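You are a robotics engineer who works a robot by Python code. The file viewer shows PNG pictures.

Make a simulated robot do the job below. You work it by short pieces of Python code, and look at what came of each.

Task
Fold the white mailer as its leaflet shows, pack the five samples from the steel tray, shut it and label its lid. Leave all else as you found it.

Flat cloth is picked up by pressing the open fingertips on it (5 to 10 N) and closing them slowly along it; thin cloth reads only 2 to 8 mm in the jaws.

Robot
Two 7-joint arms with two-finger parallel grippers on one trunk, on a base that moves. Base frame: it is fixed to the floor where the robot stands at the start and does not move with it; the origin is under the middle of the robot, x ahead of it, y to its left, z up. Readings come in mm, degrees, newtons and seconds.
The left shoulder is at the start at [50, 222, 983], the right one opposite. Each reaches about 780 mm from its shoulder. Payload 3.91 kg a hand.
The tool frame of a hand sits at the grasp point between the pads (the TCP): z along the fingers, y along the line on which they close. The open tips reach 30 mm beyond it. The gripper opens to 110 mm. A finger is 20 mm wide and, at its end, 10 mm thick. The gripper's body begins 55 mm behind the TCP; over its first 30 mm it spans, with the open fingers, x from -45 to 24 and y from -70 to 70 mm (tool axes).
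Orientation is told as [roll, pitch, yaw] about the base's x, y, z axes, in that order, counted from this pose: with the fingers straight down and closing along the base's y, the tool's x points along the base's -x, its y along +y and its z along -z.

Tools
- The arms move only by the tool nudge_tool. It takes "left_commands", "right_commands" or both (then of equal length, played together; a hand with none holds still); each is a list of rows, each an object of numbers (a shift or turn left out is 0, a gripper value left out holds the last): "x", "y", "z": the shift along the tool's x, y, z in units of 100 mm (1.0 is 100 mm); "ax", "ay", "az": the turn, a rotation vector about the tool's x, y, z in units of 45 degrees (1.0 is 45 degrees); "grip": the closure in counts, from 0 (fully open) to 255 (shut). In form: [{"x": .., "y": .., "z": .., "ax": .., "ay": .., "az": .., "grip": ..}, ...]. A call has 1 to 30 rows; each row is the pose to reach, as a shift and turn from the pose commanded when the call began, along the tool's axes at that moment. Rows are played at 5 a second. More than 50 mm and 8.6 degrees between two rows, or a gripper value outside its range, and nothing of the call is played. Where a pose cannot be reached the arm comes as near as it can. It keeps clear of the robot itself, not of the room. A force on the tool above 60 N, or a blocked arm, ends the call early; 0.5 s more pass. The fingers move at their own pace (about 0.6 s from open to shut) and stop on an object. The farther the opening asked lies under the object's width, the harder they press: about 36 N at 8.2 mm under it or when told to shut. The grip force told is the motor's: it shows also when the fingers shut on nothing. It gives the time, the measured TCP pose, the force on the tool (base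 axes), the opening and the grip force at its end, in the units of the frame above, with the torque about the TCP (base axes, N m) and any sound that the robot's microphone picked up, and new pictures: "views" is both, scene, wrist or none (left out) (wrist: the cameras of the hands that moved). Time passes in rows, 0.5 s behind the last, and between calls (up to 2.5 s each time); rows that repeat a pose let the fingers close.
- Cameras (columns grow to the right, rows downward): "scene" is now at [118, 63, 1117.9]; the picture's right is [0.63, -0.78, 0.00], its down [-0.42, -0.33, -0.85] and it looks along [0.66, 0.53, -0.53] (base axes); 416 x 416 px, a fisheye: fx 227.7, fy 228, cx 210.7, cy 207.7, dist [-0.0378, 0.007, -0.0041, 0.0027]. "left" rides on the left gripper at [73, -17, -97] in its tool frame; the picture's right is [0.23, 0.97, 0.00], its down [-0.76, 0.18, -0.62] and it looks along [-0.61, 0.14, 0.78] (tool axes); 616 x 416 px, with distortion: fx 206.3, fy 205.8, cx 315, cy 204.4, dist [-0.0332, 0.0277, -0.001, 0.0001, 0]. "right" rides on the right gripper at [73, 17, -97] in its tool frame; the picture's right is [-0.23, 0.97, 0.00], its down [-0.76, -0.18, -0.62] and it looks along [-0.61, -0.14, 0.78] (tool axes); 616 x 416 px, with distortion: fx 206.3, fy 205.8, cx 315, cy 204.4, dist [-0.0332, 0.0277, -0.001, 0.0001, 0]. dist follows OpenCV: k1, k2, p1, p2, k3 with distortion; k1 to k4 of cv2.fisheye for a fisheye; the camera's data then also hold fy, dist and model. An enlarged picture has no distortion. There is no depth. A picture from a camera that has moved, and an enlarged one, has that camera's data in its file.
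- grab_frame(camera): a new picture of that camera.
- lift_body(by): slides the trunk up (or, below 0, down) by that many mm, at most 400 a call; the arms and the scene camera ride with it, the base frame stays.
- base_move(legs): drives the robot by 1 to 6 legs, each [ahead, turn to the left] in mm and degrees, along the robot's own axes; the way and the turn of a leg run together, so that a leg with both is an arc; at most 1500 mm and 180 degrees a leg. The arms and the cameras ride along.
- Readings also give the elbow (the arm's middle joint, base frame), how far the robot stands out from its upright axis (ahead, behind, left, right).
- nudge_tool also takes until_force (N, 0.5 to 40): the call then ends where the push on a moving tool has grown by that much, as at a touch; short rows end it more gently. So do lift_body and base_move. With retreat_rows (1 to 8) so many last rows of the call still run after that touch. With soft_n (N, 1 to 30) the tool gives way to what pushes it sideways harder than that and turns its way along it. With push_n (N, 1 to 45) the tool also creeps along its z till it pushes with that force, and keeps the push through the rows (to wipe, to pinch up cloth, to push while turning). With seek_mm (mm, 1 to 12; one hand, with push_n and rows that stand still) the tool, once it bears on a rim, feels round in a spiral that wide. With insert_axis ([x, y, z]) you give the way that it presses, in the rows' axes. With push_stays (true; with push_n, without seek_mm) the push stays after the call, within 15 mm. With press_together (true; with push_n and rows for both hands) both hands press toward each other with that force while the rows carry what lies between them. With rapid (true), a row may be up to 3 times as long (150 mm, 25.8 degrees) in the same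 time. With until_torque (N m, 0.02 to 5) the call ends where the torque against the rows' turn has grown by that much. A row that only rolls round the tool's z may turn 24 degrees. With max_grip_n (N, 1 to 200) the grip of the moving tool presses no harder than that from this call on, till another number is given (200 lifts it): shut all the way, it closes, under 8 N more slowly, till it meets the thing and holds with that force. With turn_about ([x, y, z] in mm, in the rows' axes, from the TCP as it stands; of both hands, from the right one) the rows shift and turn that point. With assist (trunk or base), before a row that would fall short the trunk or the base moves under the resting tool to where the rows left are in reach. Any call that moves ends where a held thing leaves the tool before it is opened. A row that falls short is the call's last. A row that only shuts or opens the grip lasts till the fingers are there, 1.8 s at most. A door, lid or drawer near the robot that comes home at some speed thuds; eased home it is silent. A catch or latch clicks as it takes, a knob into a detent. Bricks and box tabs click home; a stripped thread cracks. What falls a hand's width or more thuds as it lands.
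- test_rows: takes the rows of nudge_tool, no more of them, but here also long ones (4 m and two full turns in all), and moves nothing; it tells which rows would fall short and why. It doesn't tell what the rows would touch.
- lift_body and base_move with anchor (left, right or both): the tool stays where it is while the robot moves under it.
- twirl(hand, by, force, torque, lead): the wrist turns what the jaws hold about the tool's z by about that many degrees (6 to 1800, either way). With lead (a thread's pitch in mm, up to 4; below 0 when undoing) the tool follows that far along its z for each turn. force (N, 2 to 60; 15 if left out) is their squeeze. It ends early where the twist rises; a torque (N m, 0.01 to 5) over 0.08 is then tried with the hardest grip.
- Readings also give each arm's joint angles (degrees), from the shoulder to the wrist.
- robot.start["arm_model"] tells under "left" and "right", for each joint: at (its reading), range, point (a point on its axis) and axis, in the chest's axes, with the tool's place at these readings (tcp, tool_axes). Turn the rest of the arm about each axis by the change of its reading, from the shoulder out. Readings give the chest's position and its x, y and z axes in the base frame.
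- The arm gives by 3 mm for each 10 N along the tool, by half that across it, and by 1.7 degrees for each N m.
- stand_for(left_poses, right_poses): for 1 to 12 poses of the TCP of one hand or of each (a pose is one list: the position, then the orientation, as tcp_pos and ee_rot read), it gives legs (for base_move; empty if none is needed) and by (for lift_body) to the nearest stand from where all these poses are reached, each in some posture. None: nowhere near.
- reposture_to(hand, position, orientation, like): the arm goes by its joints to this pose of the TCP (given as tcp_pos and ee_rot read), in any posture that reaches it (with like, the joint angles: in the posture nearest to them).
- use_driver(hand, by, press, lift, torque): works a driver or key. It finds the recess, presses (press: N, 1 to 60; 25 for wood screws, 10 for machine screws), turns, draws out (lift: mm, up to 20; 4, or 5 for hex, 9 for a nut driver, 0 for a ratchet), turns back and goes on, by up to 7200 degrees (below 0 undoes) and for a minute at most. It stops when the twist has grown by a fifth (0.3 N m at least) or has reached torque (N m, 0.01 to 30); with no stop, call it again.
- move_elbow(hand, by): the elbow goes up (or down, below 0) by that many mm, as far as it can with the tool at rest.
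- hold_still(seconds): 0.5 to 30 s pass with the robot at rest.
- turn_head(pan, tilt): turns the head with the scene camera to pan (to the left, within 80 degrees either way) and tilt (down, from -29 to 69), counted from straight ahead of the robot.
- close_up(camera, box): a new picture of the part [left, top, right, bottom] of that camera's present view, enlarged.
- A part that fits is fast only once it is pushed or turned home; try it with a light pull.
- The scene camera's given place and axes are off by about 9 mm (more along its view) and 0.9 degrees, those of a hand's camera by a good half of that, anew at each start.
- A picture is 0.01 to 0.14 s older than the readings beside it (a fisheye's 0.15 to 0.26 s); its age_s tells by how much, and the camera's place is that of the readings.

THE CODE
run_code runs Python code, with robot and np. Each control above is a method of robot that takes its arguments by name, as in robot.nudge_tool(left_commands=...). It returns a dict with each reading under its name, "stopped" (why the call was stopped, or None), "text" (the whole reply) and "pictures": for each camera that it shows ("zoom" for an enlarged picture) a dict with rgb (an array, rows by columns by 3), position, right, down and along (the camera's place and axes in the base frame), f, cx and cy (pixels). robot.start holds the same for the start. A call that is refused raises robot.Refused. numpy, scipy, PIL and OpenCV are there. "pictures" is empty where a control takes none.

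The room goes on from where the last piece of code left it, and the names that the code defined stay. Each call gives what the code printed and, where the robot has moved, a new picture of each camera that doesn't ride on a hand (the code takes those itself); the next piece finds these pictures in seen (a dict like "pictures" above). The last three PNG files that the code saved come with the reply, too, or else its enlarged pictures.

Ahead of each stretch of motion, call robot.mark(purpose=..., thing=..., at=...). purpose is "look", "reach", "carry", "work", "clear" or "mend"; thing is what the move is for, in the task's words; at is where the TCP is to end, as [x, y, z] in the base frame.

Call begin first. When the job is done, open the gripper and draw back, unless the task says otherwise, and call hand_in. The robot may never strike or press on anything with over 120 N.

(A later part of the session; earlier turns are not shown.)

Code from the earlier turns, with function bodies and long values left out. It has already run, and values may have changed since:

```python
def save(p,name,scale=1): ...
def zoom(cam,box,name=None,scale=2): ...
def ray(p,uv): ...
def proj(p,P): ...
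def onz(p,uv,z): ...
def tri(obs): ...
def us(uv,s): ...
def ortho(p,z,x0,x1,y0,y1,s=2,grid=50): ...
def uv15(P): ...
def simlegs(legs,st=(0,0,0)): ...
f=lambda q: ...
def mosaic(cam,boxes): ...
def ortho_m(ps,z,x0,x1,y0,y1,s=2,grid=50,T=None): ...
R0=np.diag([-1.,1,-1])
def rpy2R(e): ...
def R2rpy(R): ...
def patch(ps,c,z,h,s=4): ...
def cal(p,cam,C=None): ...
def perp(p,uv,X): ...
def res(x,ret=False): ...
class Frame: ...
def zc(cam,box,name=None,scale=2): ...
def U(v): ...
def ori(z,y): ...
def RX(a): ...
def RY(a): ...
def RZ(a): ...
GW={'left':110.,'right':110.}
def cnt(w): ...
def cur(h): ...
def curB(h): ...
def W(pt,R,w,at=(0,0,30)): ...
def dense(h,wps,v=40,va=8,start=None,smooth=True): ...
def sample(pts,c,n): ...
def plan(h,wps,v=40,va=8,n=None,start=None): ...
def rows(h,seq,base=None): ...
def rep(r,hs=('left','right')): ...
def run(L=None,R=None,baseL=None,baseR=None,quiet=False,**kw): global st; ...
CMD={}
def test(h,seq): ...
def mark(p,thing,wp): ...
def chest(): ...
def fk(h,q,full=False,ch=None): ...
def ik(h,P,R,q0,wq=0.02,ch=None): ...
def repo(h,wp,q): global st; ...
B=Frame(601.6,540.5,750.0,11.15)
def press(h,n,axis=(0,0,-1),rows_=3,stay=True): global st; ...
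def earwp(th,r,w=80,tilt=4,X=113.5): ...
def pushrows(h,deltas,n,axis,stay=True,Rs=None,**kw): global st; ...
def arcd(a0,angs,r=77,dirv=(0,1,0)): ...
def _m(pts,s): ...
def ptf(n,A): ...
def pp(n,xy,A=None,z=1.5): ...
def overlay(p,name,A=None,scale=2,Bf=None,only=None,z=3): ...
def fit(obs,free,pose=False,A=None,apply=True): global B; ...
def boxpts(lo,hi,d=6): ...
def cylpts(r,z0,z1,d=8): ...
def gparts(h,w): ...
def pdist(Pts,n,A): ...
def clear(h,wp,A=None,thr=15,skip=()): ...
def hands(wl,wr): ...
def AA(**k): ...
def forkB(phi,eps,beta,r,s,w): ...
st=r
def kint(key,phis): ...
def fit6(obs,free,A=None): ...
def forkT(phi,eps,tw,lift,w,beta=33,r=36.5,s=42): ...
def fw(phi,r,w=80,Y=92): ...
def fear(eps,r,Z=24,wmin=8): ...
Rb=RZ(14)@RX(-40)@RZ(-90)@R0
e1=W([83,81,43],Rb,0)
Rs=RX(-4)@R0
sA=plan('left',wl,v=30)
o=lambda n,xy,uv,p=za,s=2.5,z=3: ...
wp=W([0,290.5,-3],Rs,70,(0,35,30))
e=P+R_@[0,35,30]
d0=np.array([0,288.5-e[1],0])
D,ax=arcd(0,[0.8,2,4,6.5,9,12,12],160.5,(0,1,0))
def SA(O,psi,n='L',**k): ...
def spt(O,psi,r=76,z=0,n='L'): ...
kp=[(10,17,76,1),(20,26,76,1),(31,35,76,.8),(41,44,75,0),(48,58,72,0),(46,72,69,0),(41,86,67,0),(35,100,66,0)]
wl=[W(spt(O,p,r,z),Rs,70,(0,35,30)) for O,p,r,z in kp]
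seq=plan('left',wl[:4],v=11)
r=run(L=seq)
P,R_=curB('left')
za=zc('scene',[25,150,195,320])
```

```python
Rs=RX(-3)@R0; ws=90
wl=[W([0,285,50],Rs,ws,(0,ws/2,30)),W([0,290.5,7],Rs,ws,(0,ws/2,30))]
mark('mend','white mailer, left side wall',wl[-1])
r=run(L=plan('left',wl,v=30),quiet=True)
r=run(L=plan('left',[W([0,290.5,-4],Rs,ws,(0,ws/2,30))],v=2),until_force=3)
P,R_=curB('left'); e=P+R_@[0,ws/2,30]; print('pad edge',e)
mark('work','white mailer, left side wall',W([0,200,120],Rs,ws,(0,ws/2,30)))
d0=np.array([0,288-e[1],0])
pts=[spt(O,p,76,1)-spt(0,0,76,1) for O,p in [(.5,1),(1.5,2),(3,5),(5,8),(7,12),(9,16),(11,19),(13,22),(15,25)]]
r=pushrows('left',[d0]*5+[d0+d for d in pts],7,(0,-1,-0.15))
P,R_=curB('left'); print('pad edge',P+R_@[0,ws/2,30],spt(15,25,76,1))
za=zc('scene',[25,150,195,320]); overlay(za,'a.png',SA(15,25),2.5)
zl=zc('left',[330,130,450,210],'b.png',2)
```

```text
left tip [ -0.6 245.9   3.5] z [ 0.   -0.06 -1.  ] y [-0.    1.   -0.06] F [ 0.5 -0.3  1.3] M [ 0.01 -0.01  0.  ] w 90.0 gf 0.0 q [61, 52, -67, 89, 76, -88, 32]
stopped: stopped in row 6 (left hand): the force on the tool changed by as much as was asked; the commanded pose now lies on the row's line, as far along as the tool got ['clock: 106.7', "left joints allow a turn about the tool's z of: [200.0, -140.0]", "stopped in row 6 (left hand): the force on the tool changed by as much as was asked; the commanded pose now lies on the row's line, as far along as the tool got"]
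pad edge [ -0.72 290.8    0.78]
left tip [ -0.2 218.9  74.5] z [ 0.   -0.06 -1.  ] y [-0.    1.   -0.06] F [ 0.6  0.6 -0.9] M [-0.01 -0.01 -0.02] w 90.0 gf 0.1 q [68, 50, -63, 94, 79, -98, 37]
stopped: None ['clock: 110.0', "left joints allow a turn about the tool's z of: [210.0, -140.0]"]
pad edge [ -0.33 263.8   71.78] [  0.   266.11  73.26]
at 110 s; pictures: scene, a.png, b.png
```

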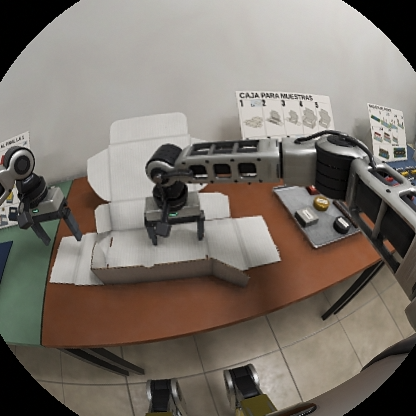

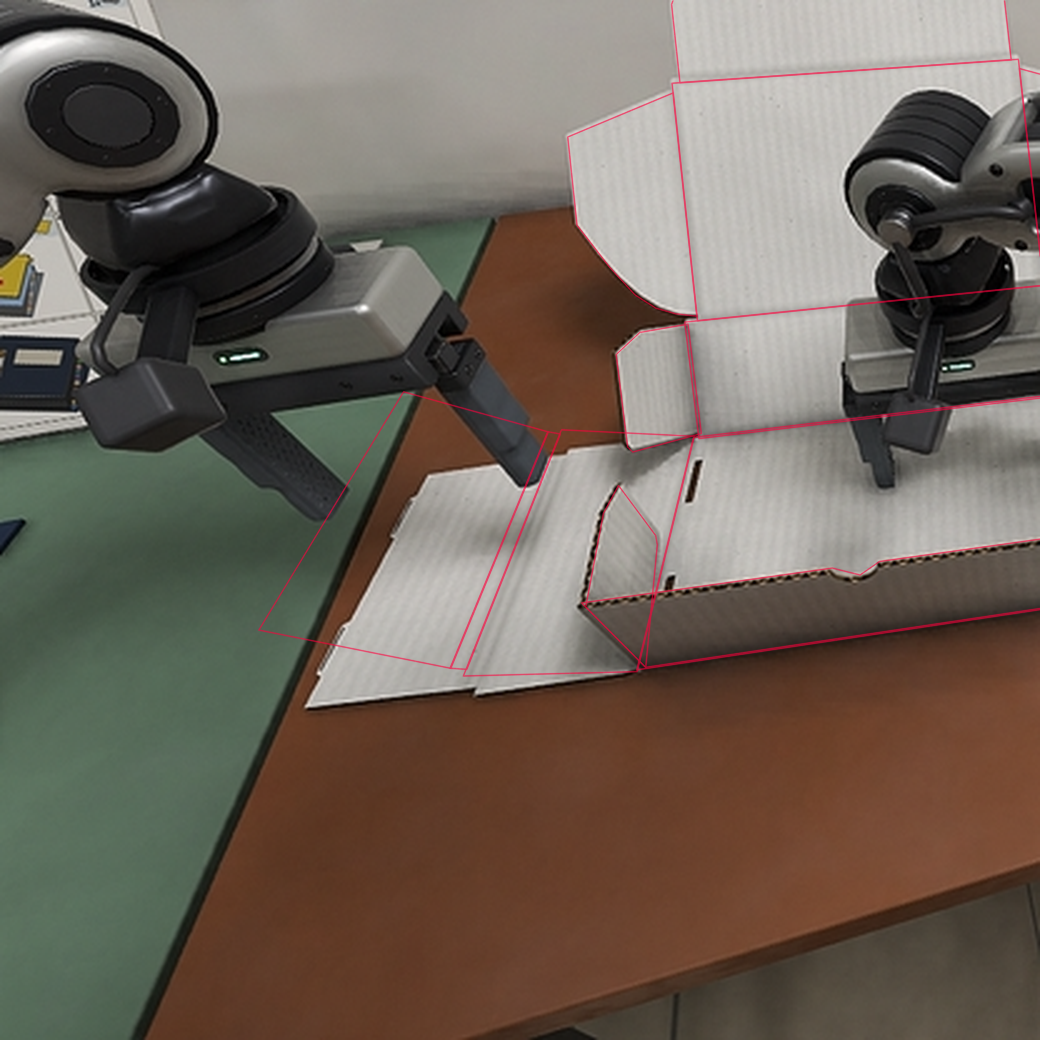

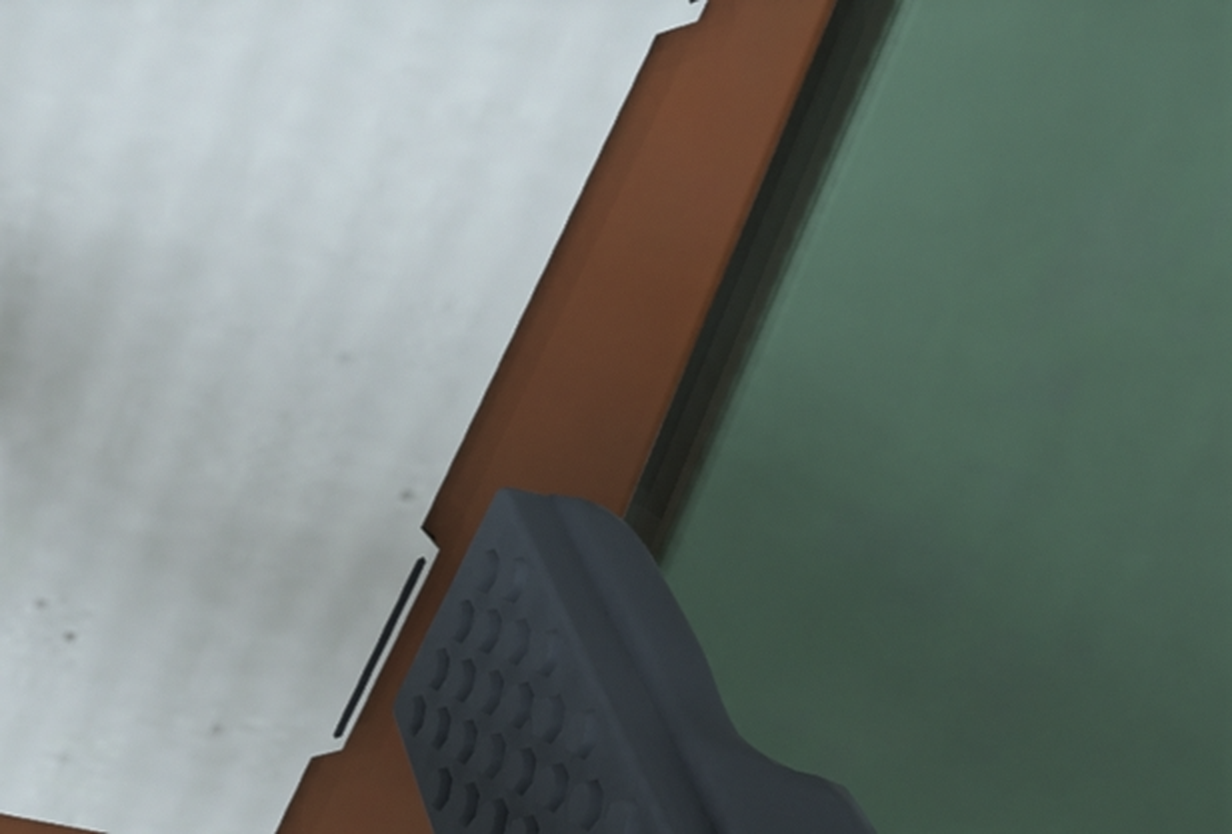

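```python
wl=[W([0,288,35],Rs,ws,(0,ws/2,30)),W([0,290.5,6],Rs,ws,(0,ws/2,30))]
mark('mend','white mailer, left side wall',wl[-1])
r=run(L=plan('left',wl,v=25),quiet=True)
r=run(L=plan('left',[W([0,290.5,-4],Rs,ws,(0,ws/2,30))],v=2),until_force=3,quiet=True)
P,R_=curB('left'); e=P+R_@[0,ws/2,30]; print('pad edge',e,r['stopped'])
mark('work','white mailer, left side wall',W([0,207,80],Rs,ws,(0,ws/2,30)))
d0=np.array([0,288-e[1],0])
D,ax=arcd(0,[1.5,3.5,6.5,10,14,18,22,22],80,(0,1,0))
r=pushrows('left',[d0]*5+[d0+d for d in D],9,(0,-1,-0.15))
P,R_=curB('left'); print('pad edge',P+R_@[0,ws/2,30],spt(0,22,76,1))
za=zc('scene',[25,150,195,320]); overlay(za,'a.png',SA(0,22),2.5)
zl=zc('left',[330,130,450,210],'b.png',2)
```

```text
pad edge [ -0.4  291.71   1.91] stopped in row 5 (left hand): the force on the tool changed by as much as was asked; the commanded pose now lies on the row's line, as far along as the tool got
left tip [ -0.9 236.2  30.4] z [-0.   -0.03 -1.  ] y [ 0.    1.   -0.03] F [0.1 8.6 1.2] M [ 0.33 -0.02 -0.04] w 91.2 gf 3.8 q [63, 51, -64, 92, 75, -94, 34]
stopped: None ['clock: 115.7', "left joints allow a turn about the tool's z of: [200.0, -140.0]"]
pad edge [ -0.84 281.15  28.85] [  0.   281.52  30.84]
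at 116 s; pictures: scene, a.png, b.png
```

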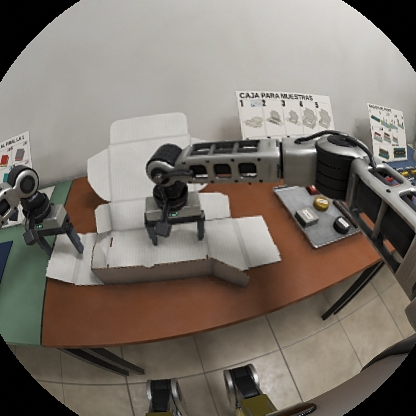

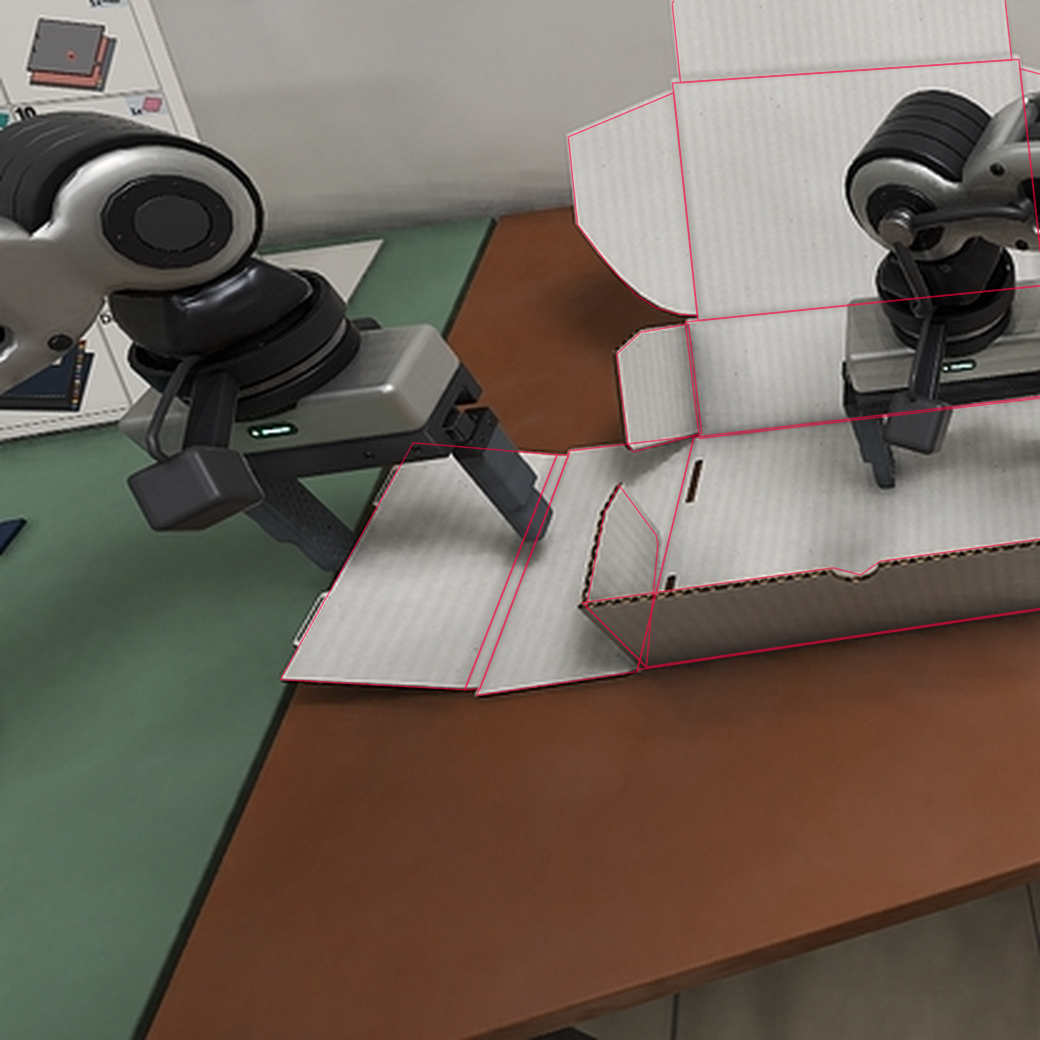

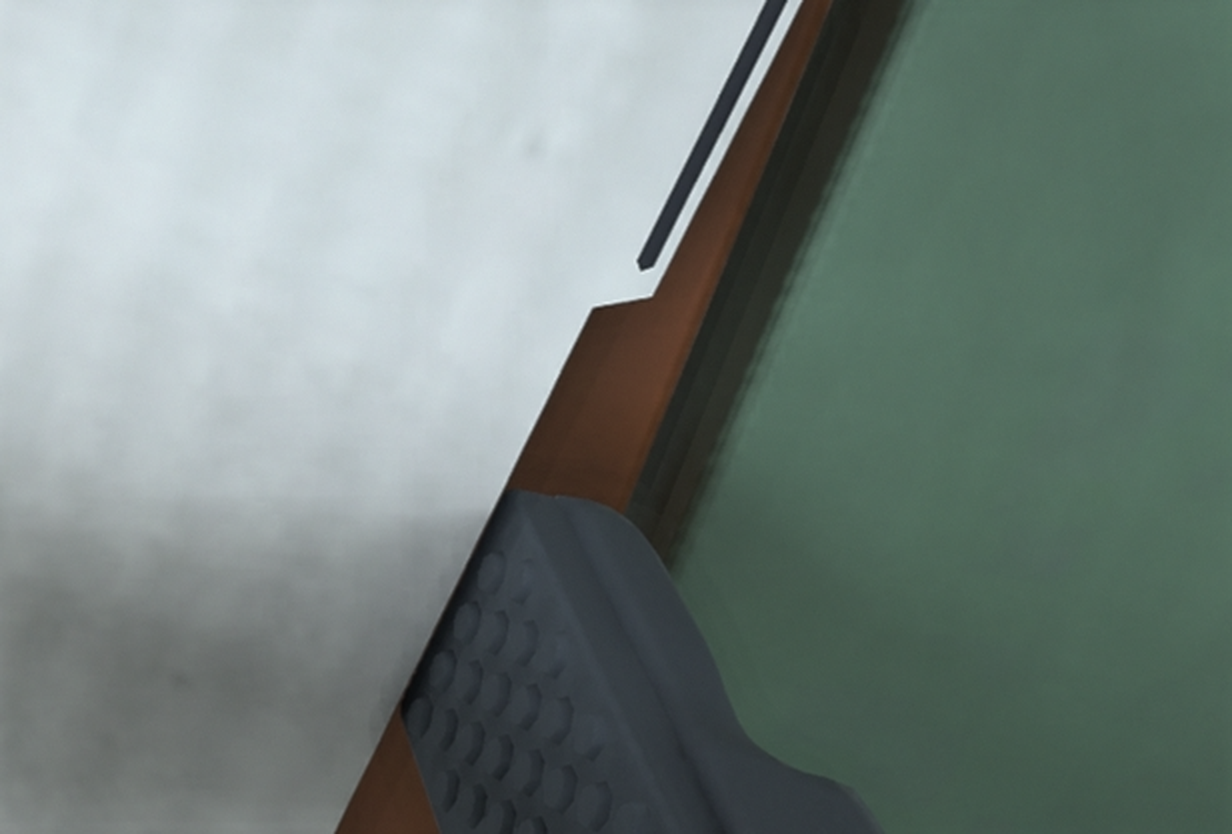

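```python
def sarc(p0,ps,n='L'):
    s=1 if n=='L' else -1; m=np.radians((p0+ps[-1])/2)
    return [spt(0,p,76,1,n)-spt(0,p0,76,1,n) for p in ps],(0,-s*np.cos(m),-np.sin(m))
D,ax=sarc(21,[25,30,35,40,45,50]); r=pushrows('left',D,8,ax)
P,R_=curB('left'); print('pad edge',P+R_@[0,ws/2,30],spt(0,50,76,1))
if np.linalg.norm(r['left_contact_force'])>2.5:
    D,ax=sarc(50,[55,61,67,73,79,85,88]); r=pushrows('left',D,6,ax,stay=False)
    P,R_=curB('left'); print('pad edge',P+R_@[0,ws/2,30],spt(0,88,76,1))
za=zc('scene',[25,150,195,320]); overlay(za,'a.png',SA(0,88),2.5)
zl=zc('left',[200,40,530,260],'b.png',2)
```

```text
left tip [ -0.8 207.3  63.7] z [-0.   -0.05 -1.  ] y [ 0.01  1.   -0.05] F [-0.3 -0.1 -0.5] M [-0.01 -0.02 -0.03] w 90.0 gf 0.0 q [66, 48, -63, 94, 77, -98, 38]
stopped: None ['clock: 117.4', "left joints allow a turn about the tool's z of: [210.0, -140.0]"]
pad edge [ -0.4  252.27  61.46] [  0.   259.58  62.36]
at 117 s; pictures: scene, a.png, b.png
```

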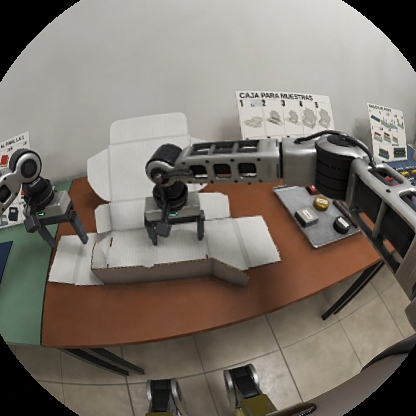

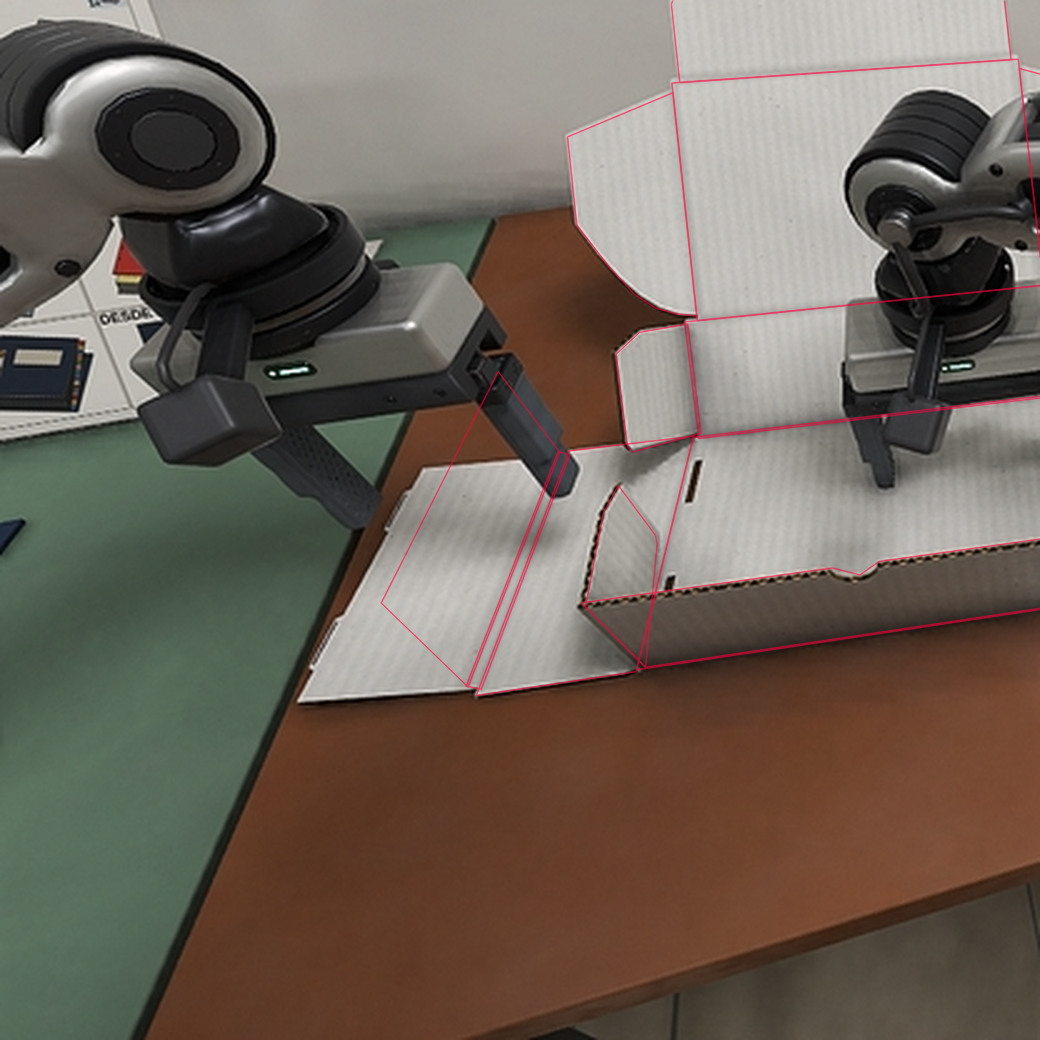

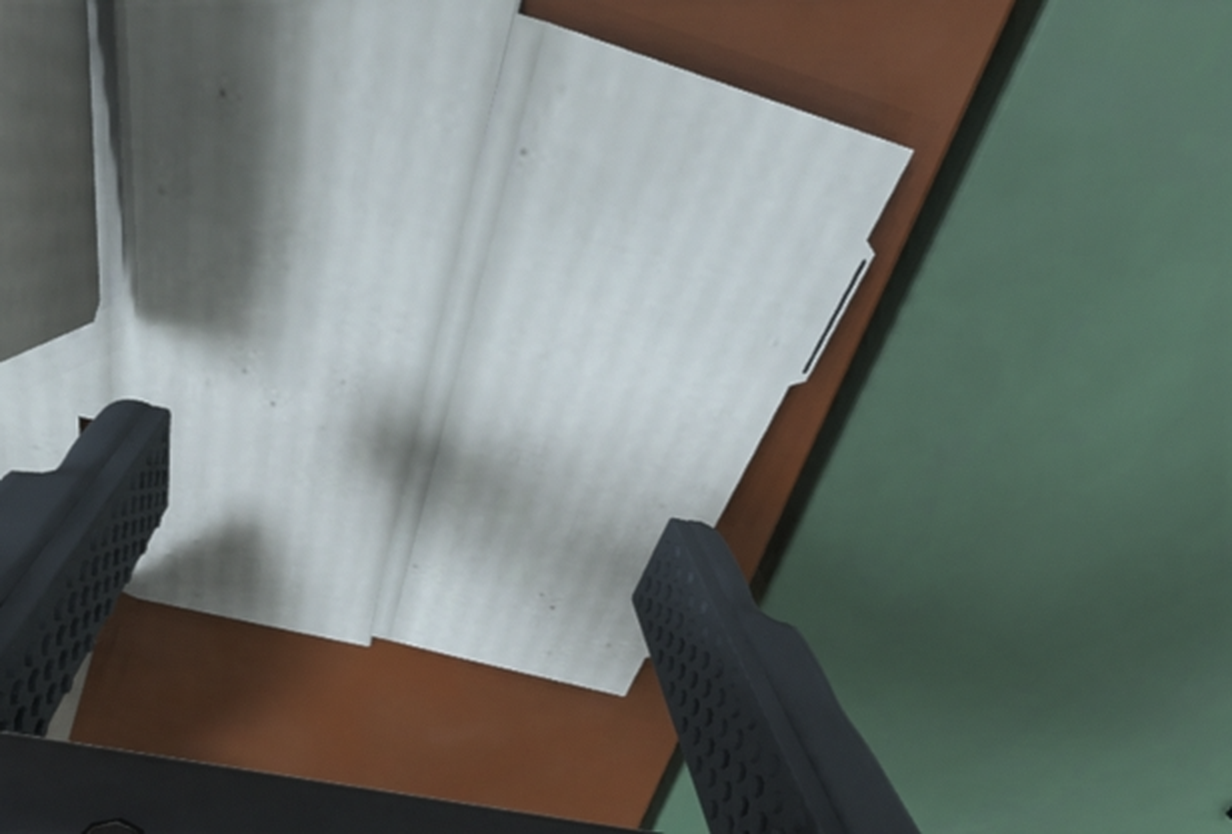

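```python
o=lambda n,xy,uv,p=za,s=2.5,z=3:(p,n,xy,z,us(uv,s))
ob=[o('inL',(-76,287),(299,702)),o('inL',(76,287),(423,467)),o('inL',(-76,287),(913,150),zl,2),o('inL',(76,287),(625,695),zl,2),o('outL',(82.5,204),(371,645),zl,2),o('outL',(-82.5,204),(478,694))]
fit(ob,['inL','outL'],apply=False)
print(B.inv(tri([(za,us((299,702),2.5)),(zl,us((913,150),2))])[0]),B.inv(tri([(za,us((423,467),2.5)),(zl,us((625,695),2))])[0]))
zr=zc('right',[420,60,616,220],'a.png',2)
zs=zc('scene',[42,260,82,300],'b.png',2)
```

```text
{'inL': 4.4, 'outL': 0.3} pose [614.97 543.24] 10.28 res [1.1 0.7 2.1 2.1 1.1 1. ]
[-74.2  287.05   7.35] [ 74.55 283.83  12.44]
at 117 s; pictures: a.png, b.png
```

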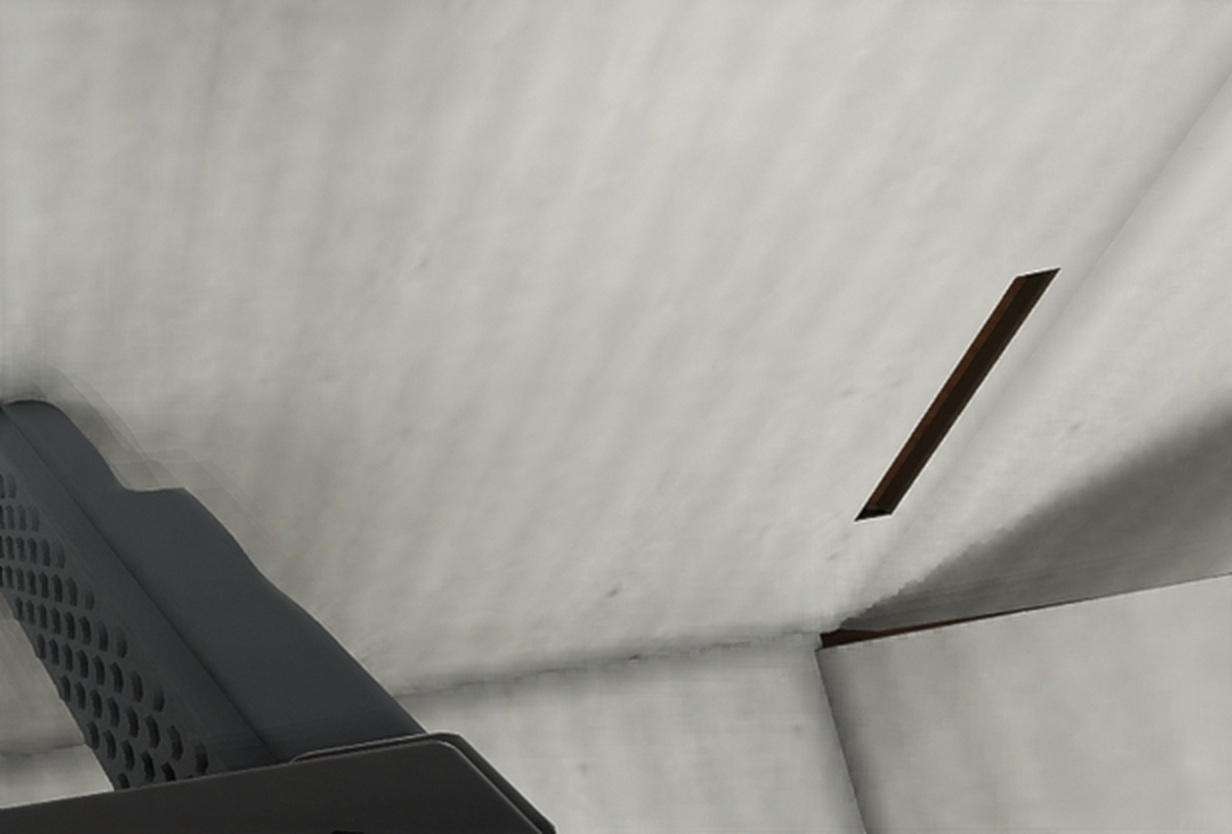

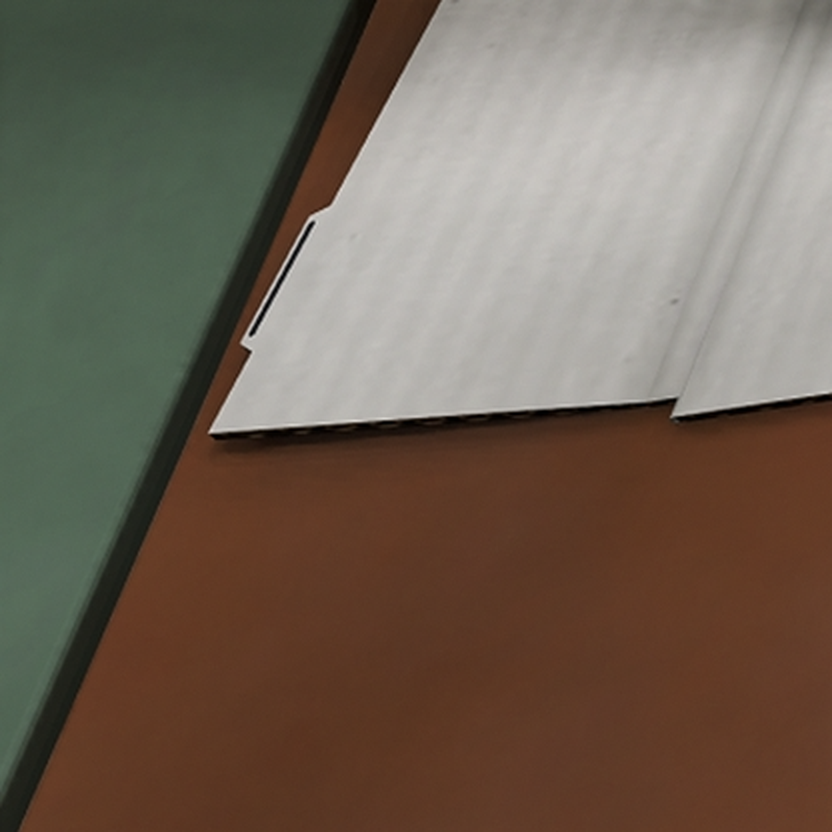

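```python
ws=44; R1=RX(-16)@R0
wl=[W([0,286,40],RX(-10)@R0,ws,(0,ws/2,30)),W([0,290,9],R1,ws,(0,ws/2,30))]
mark('mend','white mailer, left side wall',wl[-1])
r=run(L=plan('left',wl,v=20),quiet=True)
r=run(L=plan('left',[W([0,290,-2],R1,ws,(0,ws/2,30))],v=2),until_force=3,quiet=True)
P,R_=curB('left'); e=P+R_@[0,ws/2,30]; print('pad edge',e,r['stopped'])
def pushseq(h,seq,n,axis,stay=True,base=None):
    global st
    P,R_=base or curB(h)
    r=robot.nudge_tool(**{h+'_commands':rows(h,seq,base)},push_n=n,push_stays=stay,insert_axis=[float(v) for v in R_.T@U(axis)]); st=r; GW[h]=seq[-1][2]; rep(r,[h]); return r
at=(0,ws/2,27); c0=P+R_@at; c0[1]=287.3
mark('work','white mailer, left side wall',W([0,207,80],Rs,ws,(0,ws/2,30)))
seq=[W(c0,R_,ws,at)]*4+[W(c0+spt(0,p)-spt(0,4.5),RX(-t)@R0,ws,at) for p,t in [(6,16),(8,18),(11,21),(14,25),(18,29),(22,33),(26,36),(30,38),(34,40),(38,40)]]
r=pushseq('left',seq,7,(0,-1,-0.2))
P,R_=curB('left'); print('contact',P+R_@at,spt(0,38))
za=zc('scene',[25,150,195,320]); overlay(za,'a.png',SA(0,38),2.5)
zl=zc('left',[260,110,450,240],'b.png',2)
```

```text
pad edge [  1.43 290.34   3.67] stopped in row 6 (left hand): the force on the tool changed by as much as was asked; the commanded pose now lies on the row's line, as far along as the tool got
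left tip [ -0.7 245.1  59.8] z [-0.01 -0.65 -0.76] y [-0.    0.76 -0.65] F [-0.3  0.9 -0.1] M [0.05 0.   0.01] w 44.3 gf 0.6 q [52, 56, -48, 74, 108, -88, 8]
stopped: None ['clock: 123.8', "left joints allow a turn about the tool's z of: [180.0, -170.0]"]
contact [ -0.78 263.81  47.88] [  0.   271.43  49.39]
at 124 s; pictures: scene, a.png, b.png
```

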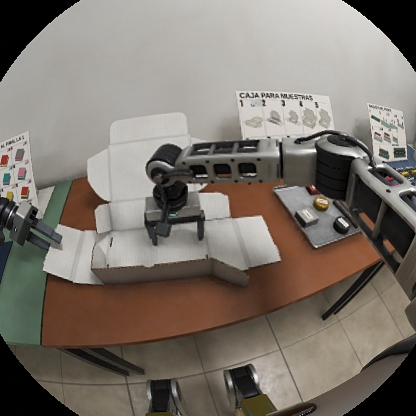

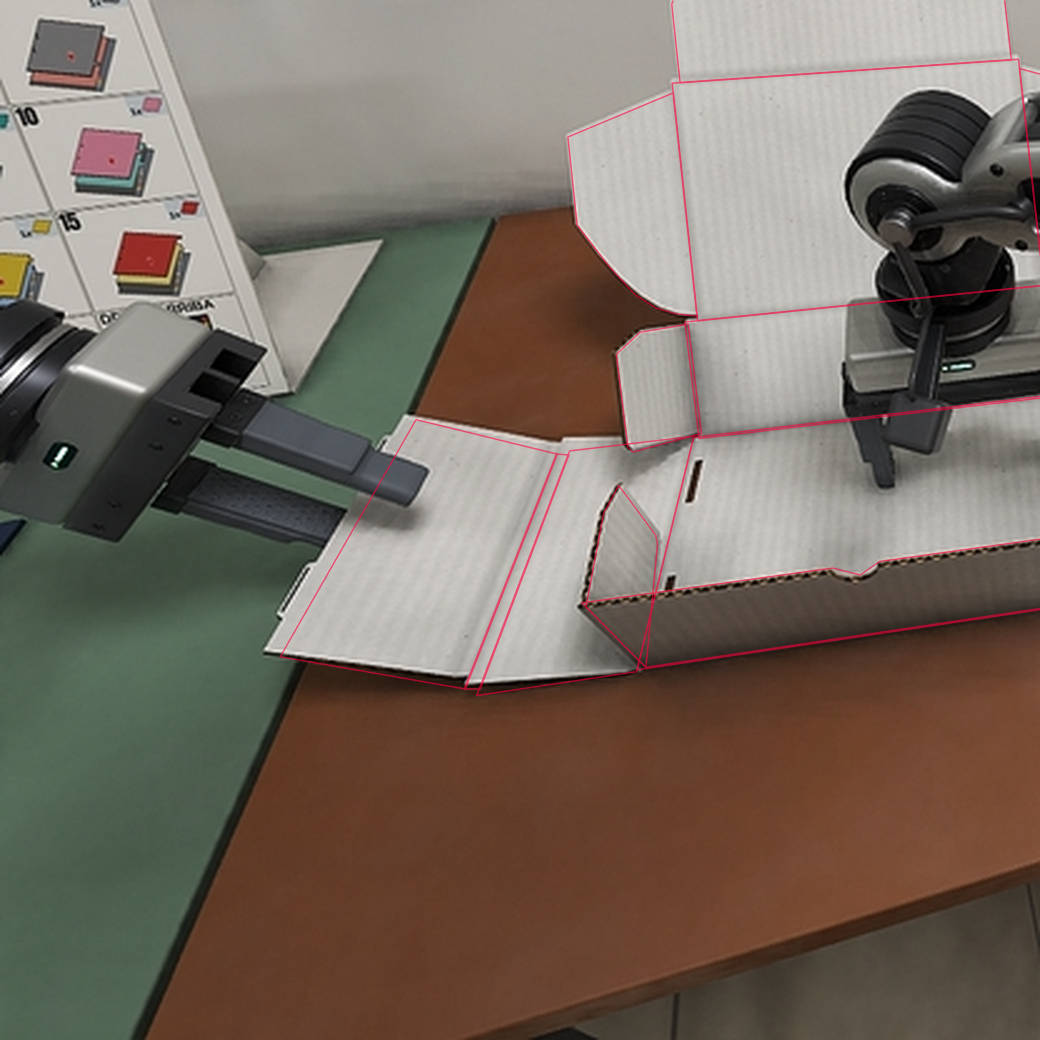

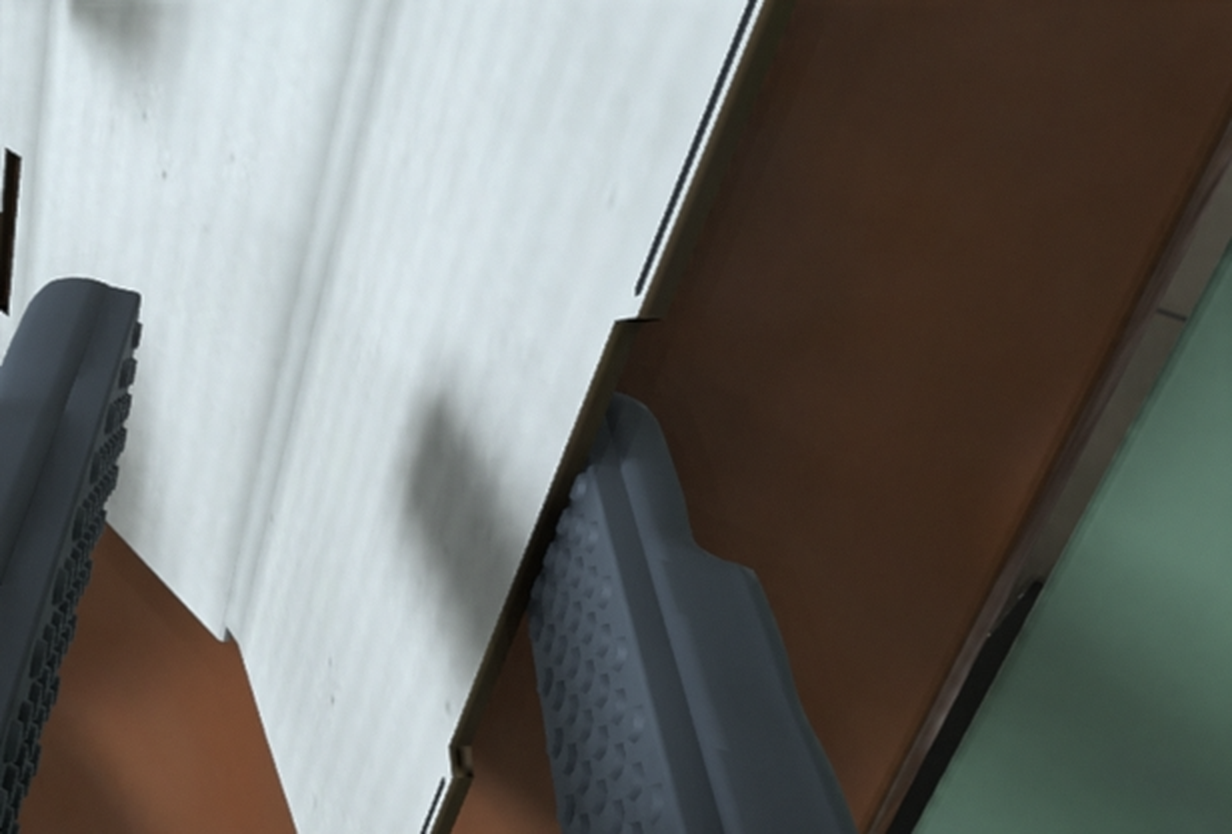

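```python
def spinch(O,psi,r,w,n='L',z=None):
    s=1 if n=='L' else -1
    Rt=RX(-s*(90-O-psi))@R0
    if z is None: return W(spt(O,psi,r,1.5,n),Rt,w)
    return W(spt(O,psi,r,z,n),Rt,w,(0,s*w/2,30))
wl=[spinch(9,41,54,26,z=-0.5),spinch(9,41,47,10,z=-0.5),spinch(9,41,47,0)]
seq=plan('left',wl,v=8); seq+=[seq[-1]]*2
r=run(L=seq)
kp=[(20,41),(35,39),(50,35),(65,29),(77,22),(86,17)]
wl=[spinch(O,p,47,0) for O,p in kp]
for k,w_ in zip(kp,wl): print(k,clear('left',w_,SA(*k),thr=10,skip=('inL',)),round(hands(w_,(*curB('right'),100))))
seq=plan('left',wl[:4],v=12,va=5)
r=run(L=seq+[seq[-1]]*2); print(r.get('left_mean force'))
za=zc('scene',[25,130,215,320]); overlay(za,'a.png',SA(65,29),2.5)
zl=zc('left',[160,60,450,260],'b.png',2)
```

```text
left tip [  2.2 241.9  55. ] z [ 0.01 -0.64 -0.77] y [ 0.    0.77 -0.64] F [-1.1  4.5  2.2] M [ 0.02 -0.11 -0.02] w 1.6 gf 35.4 q [50, 57, -48, 76, 108, -86, 8]
stopped: None ['clock: 125.1', "left joints allow a turn about the tool's z of: [180.0, -160.0]"]
(20, 41) [] 200
(35, 39) [] 161
(50, 35) [] 124
(65, 29) [] 87
(77, 22) [] 57
(86, 17) [] 32
left tip [ -0.5 156.5 129.6] z [ 0.01  0.08 -1.  ] y [-0.    1.    0.08] F [-0.8  4.9  8. ] M [ 0.42 -0.41 -0.05] w 1.6 gf 36.5 q [78, 39, -68, 96, 78, -108, 50]
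stopped: None ['clock: 128.0', "left joints allow a turn about the tool's z of: [220.0, -120.0]"]
[-1.7, 5.42, 9.11]
at 128 s; pictures: scene, a.png, b.png
```

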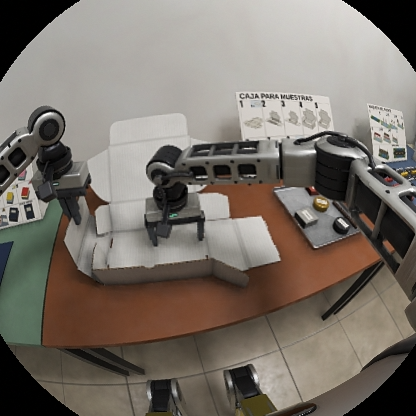

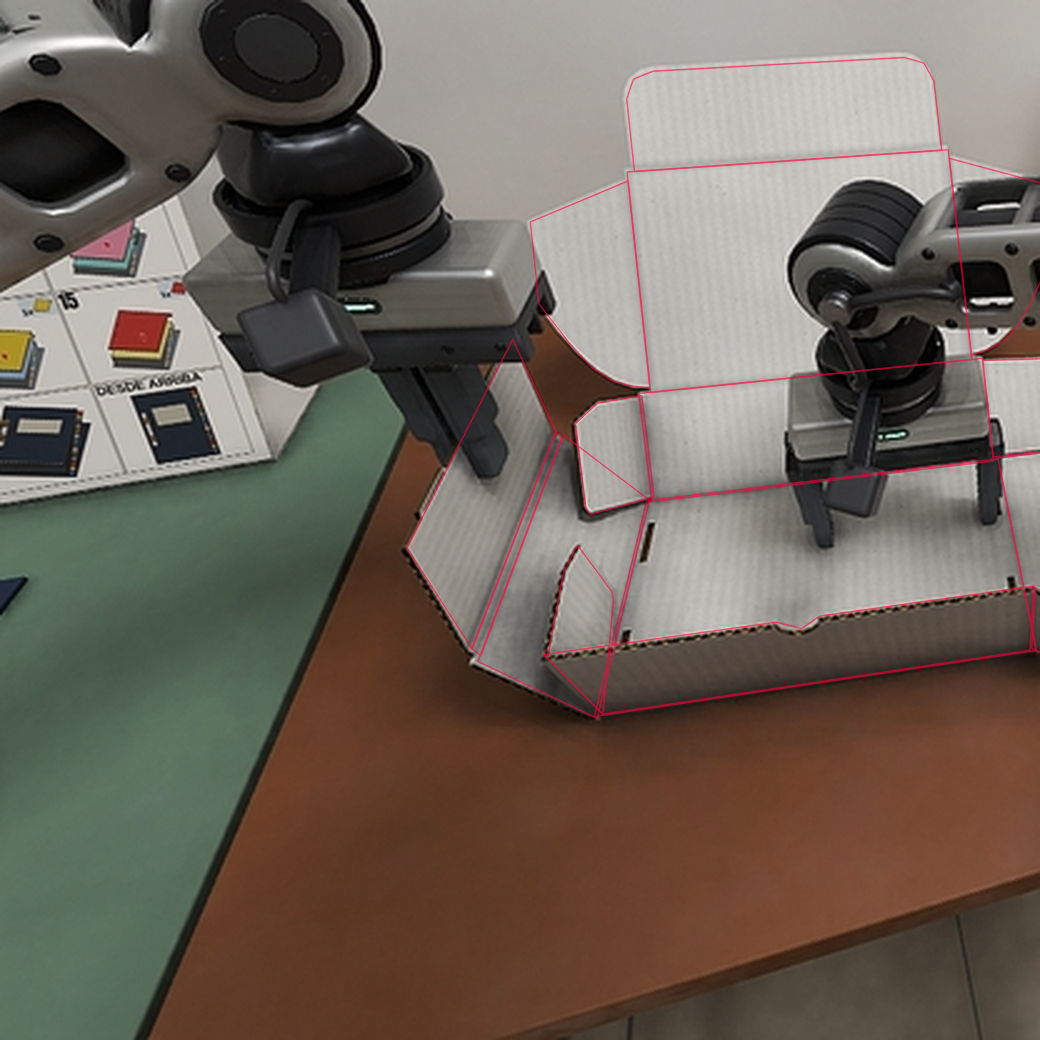

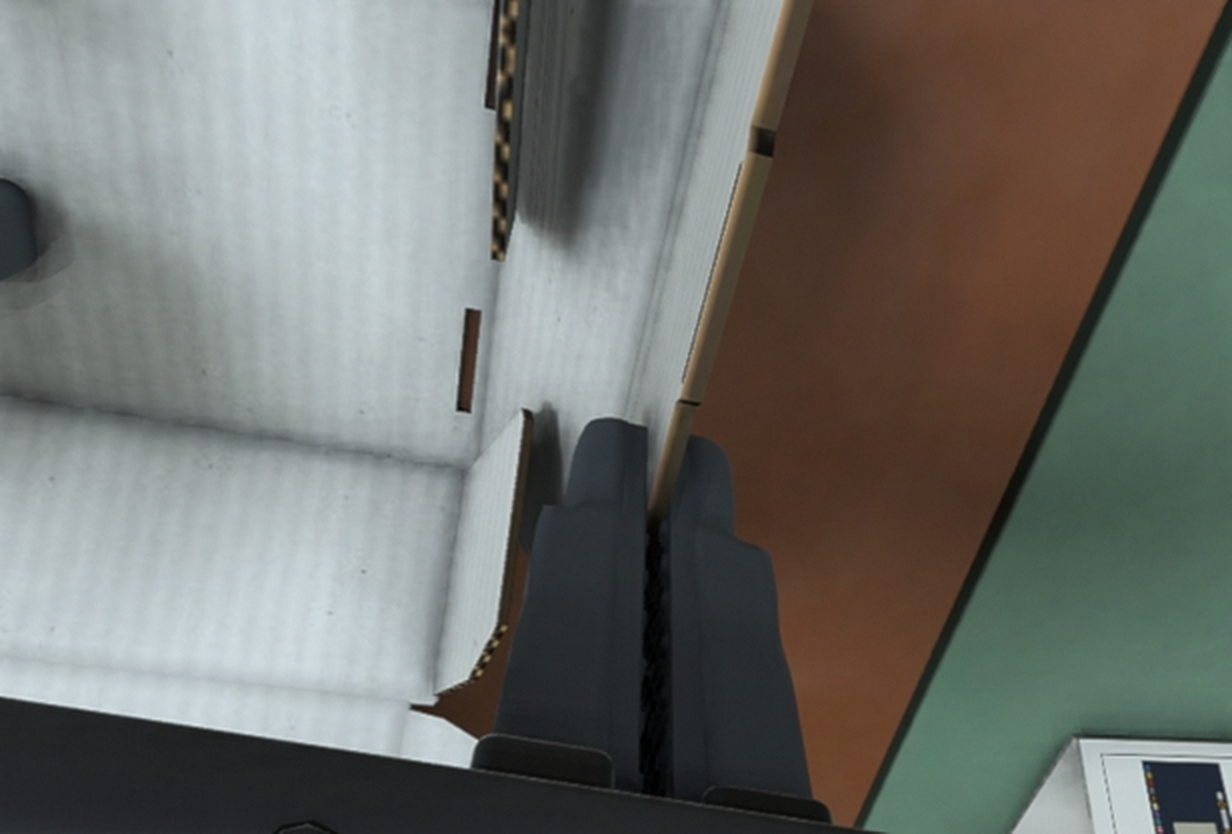

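```python
up=[spinch(O,p,49,0) for O,p in [(70,26),(75,23),(80,19),(84,16),(88,13),(88,13),(88,13)]]
r=run(L=up,baseL=CMD['left']); print(r.get('left_mean force'))
za=zc('scene',[45,120,215,300]); overlay(za,'a.png',SA(88,13),2.5)
zl=zc('left',[160,60,450,260],'b.png',2)
```

```text
left tip [ -0.3 117.5 136.5] z [ 0.01  0.2  -0.98] y [-0.    0.98  0.2 ] F [-1.1  1.4  9.7] M [ 0.26 -0.29 -0.04] w 1.6 gf 35.6 q [89, 31, -82, 93, 83, -107, 58]
stopped: None ['clock: 129.6', "left joints allow a turn about the tool's z of: [230.0, -110.0]"]
[0.04, 2.19, 9.42]
at 130 s; pictures: scene, a.png, b.png
```

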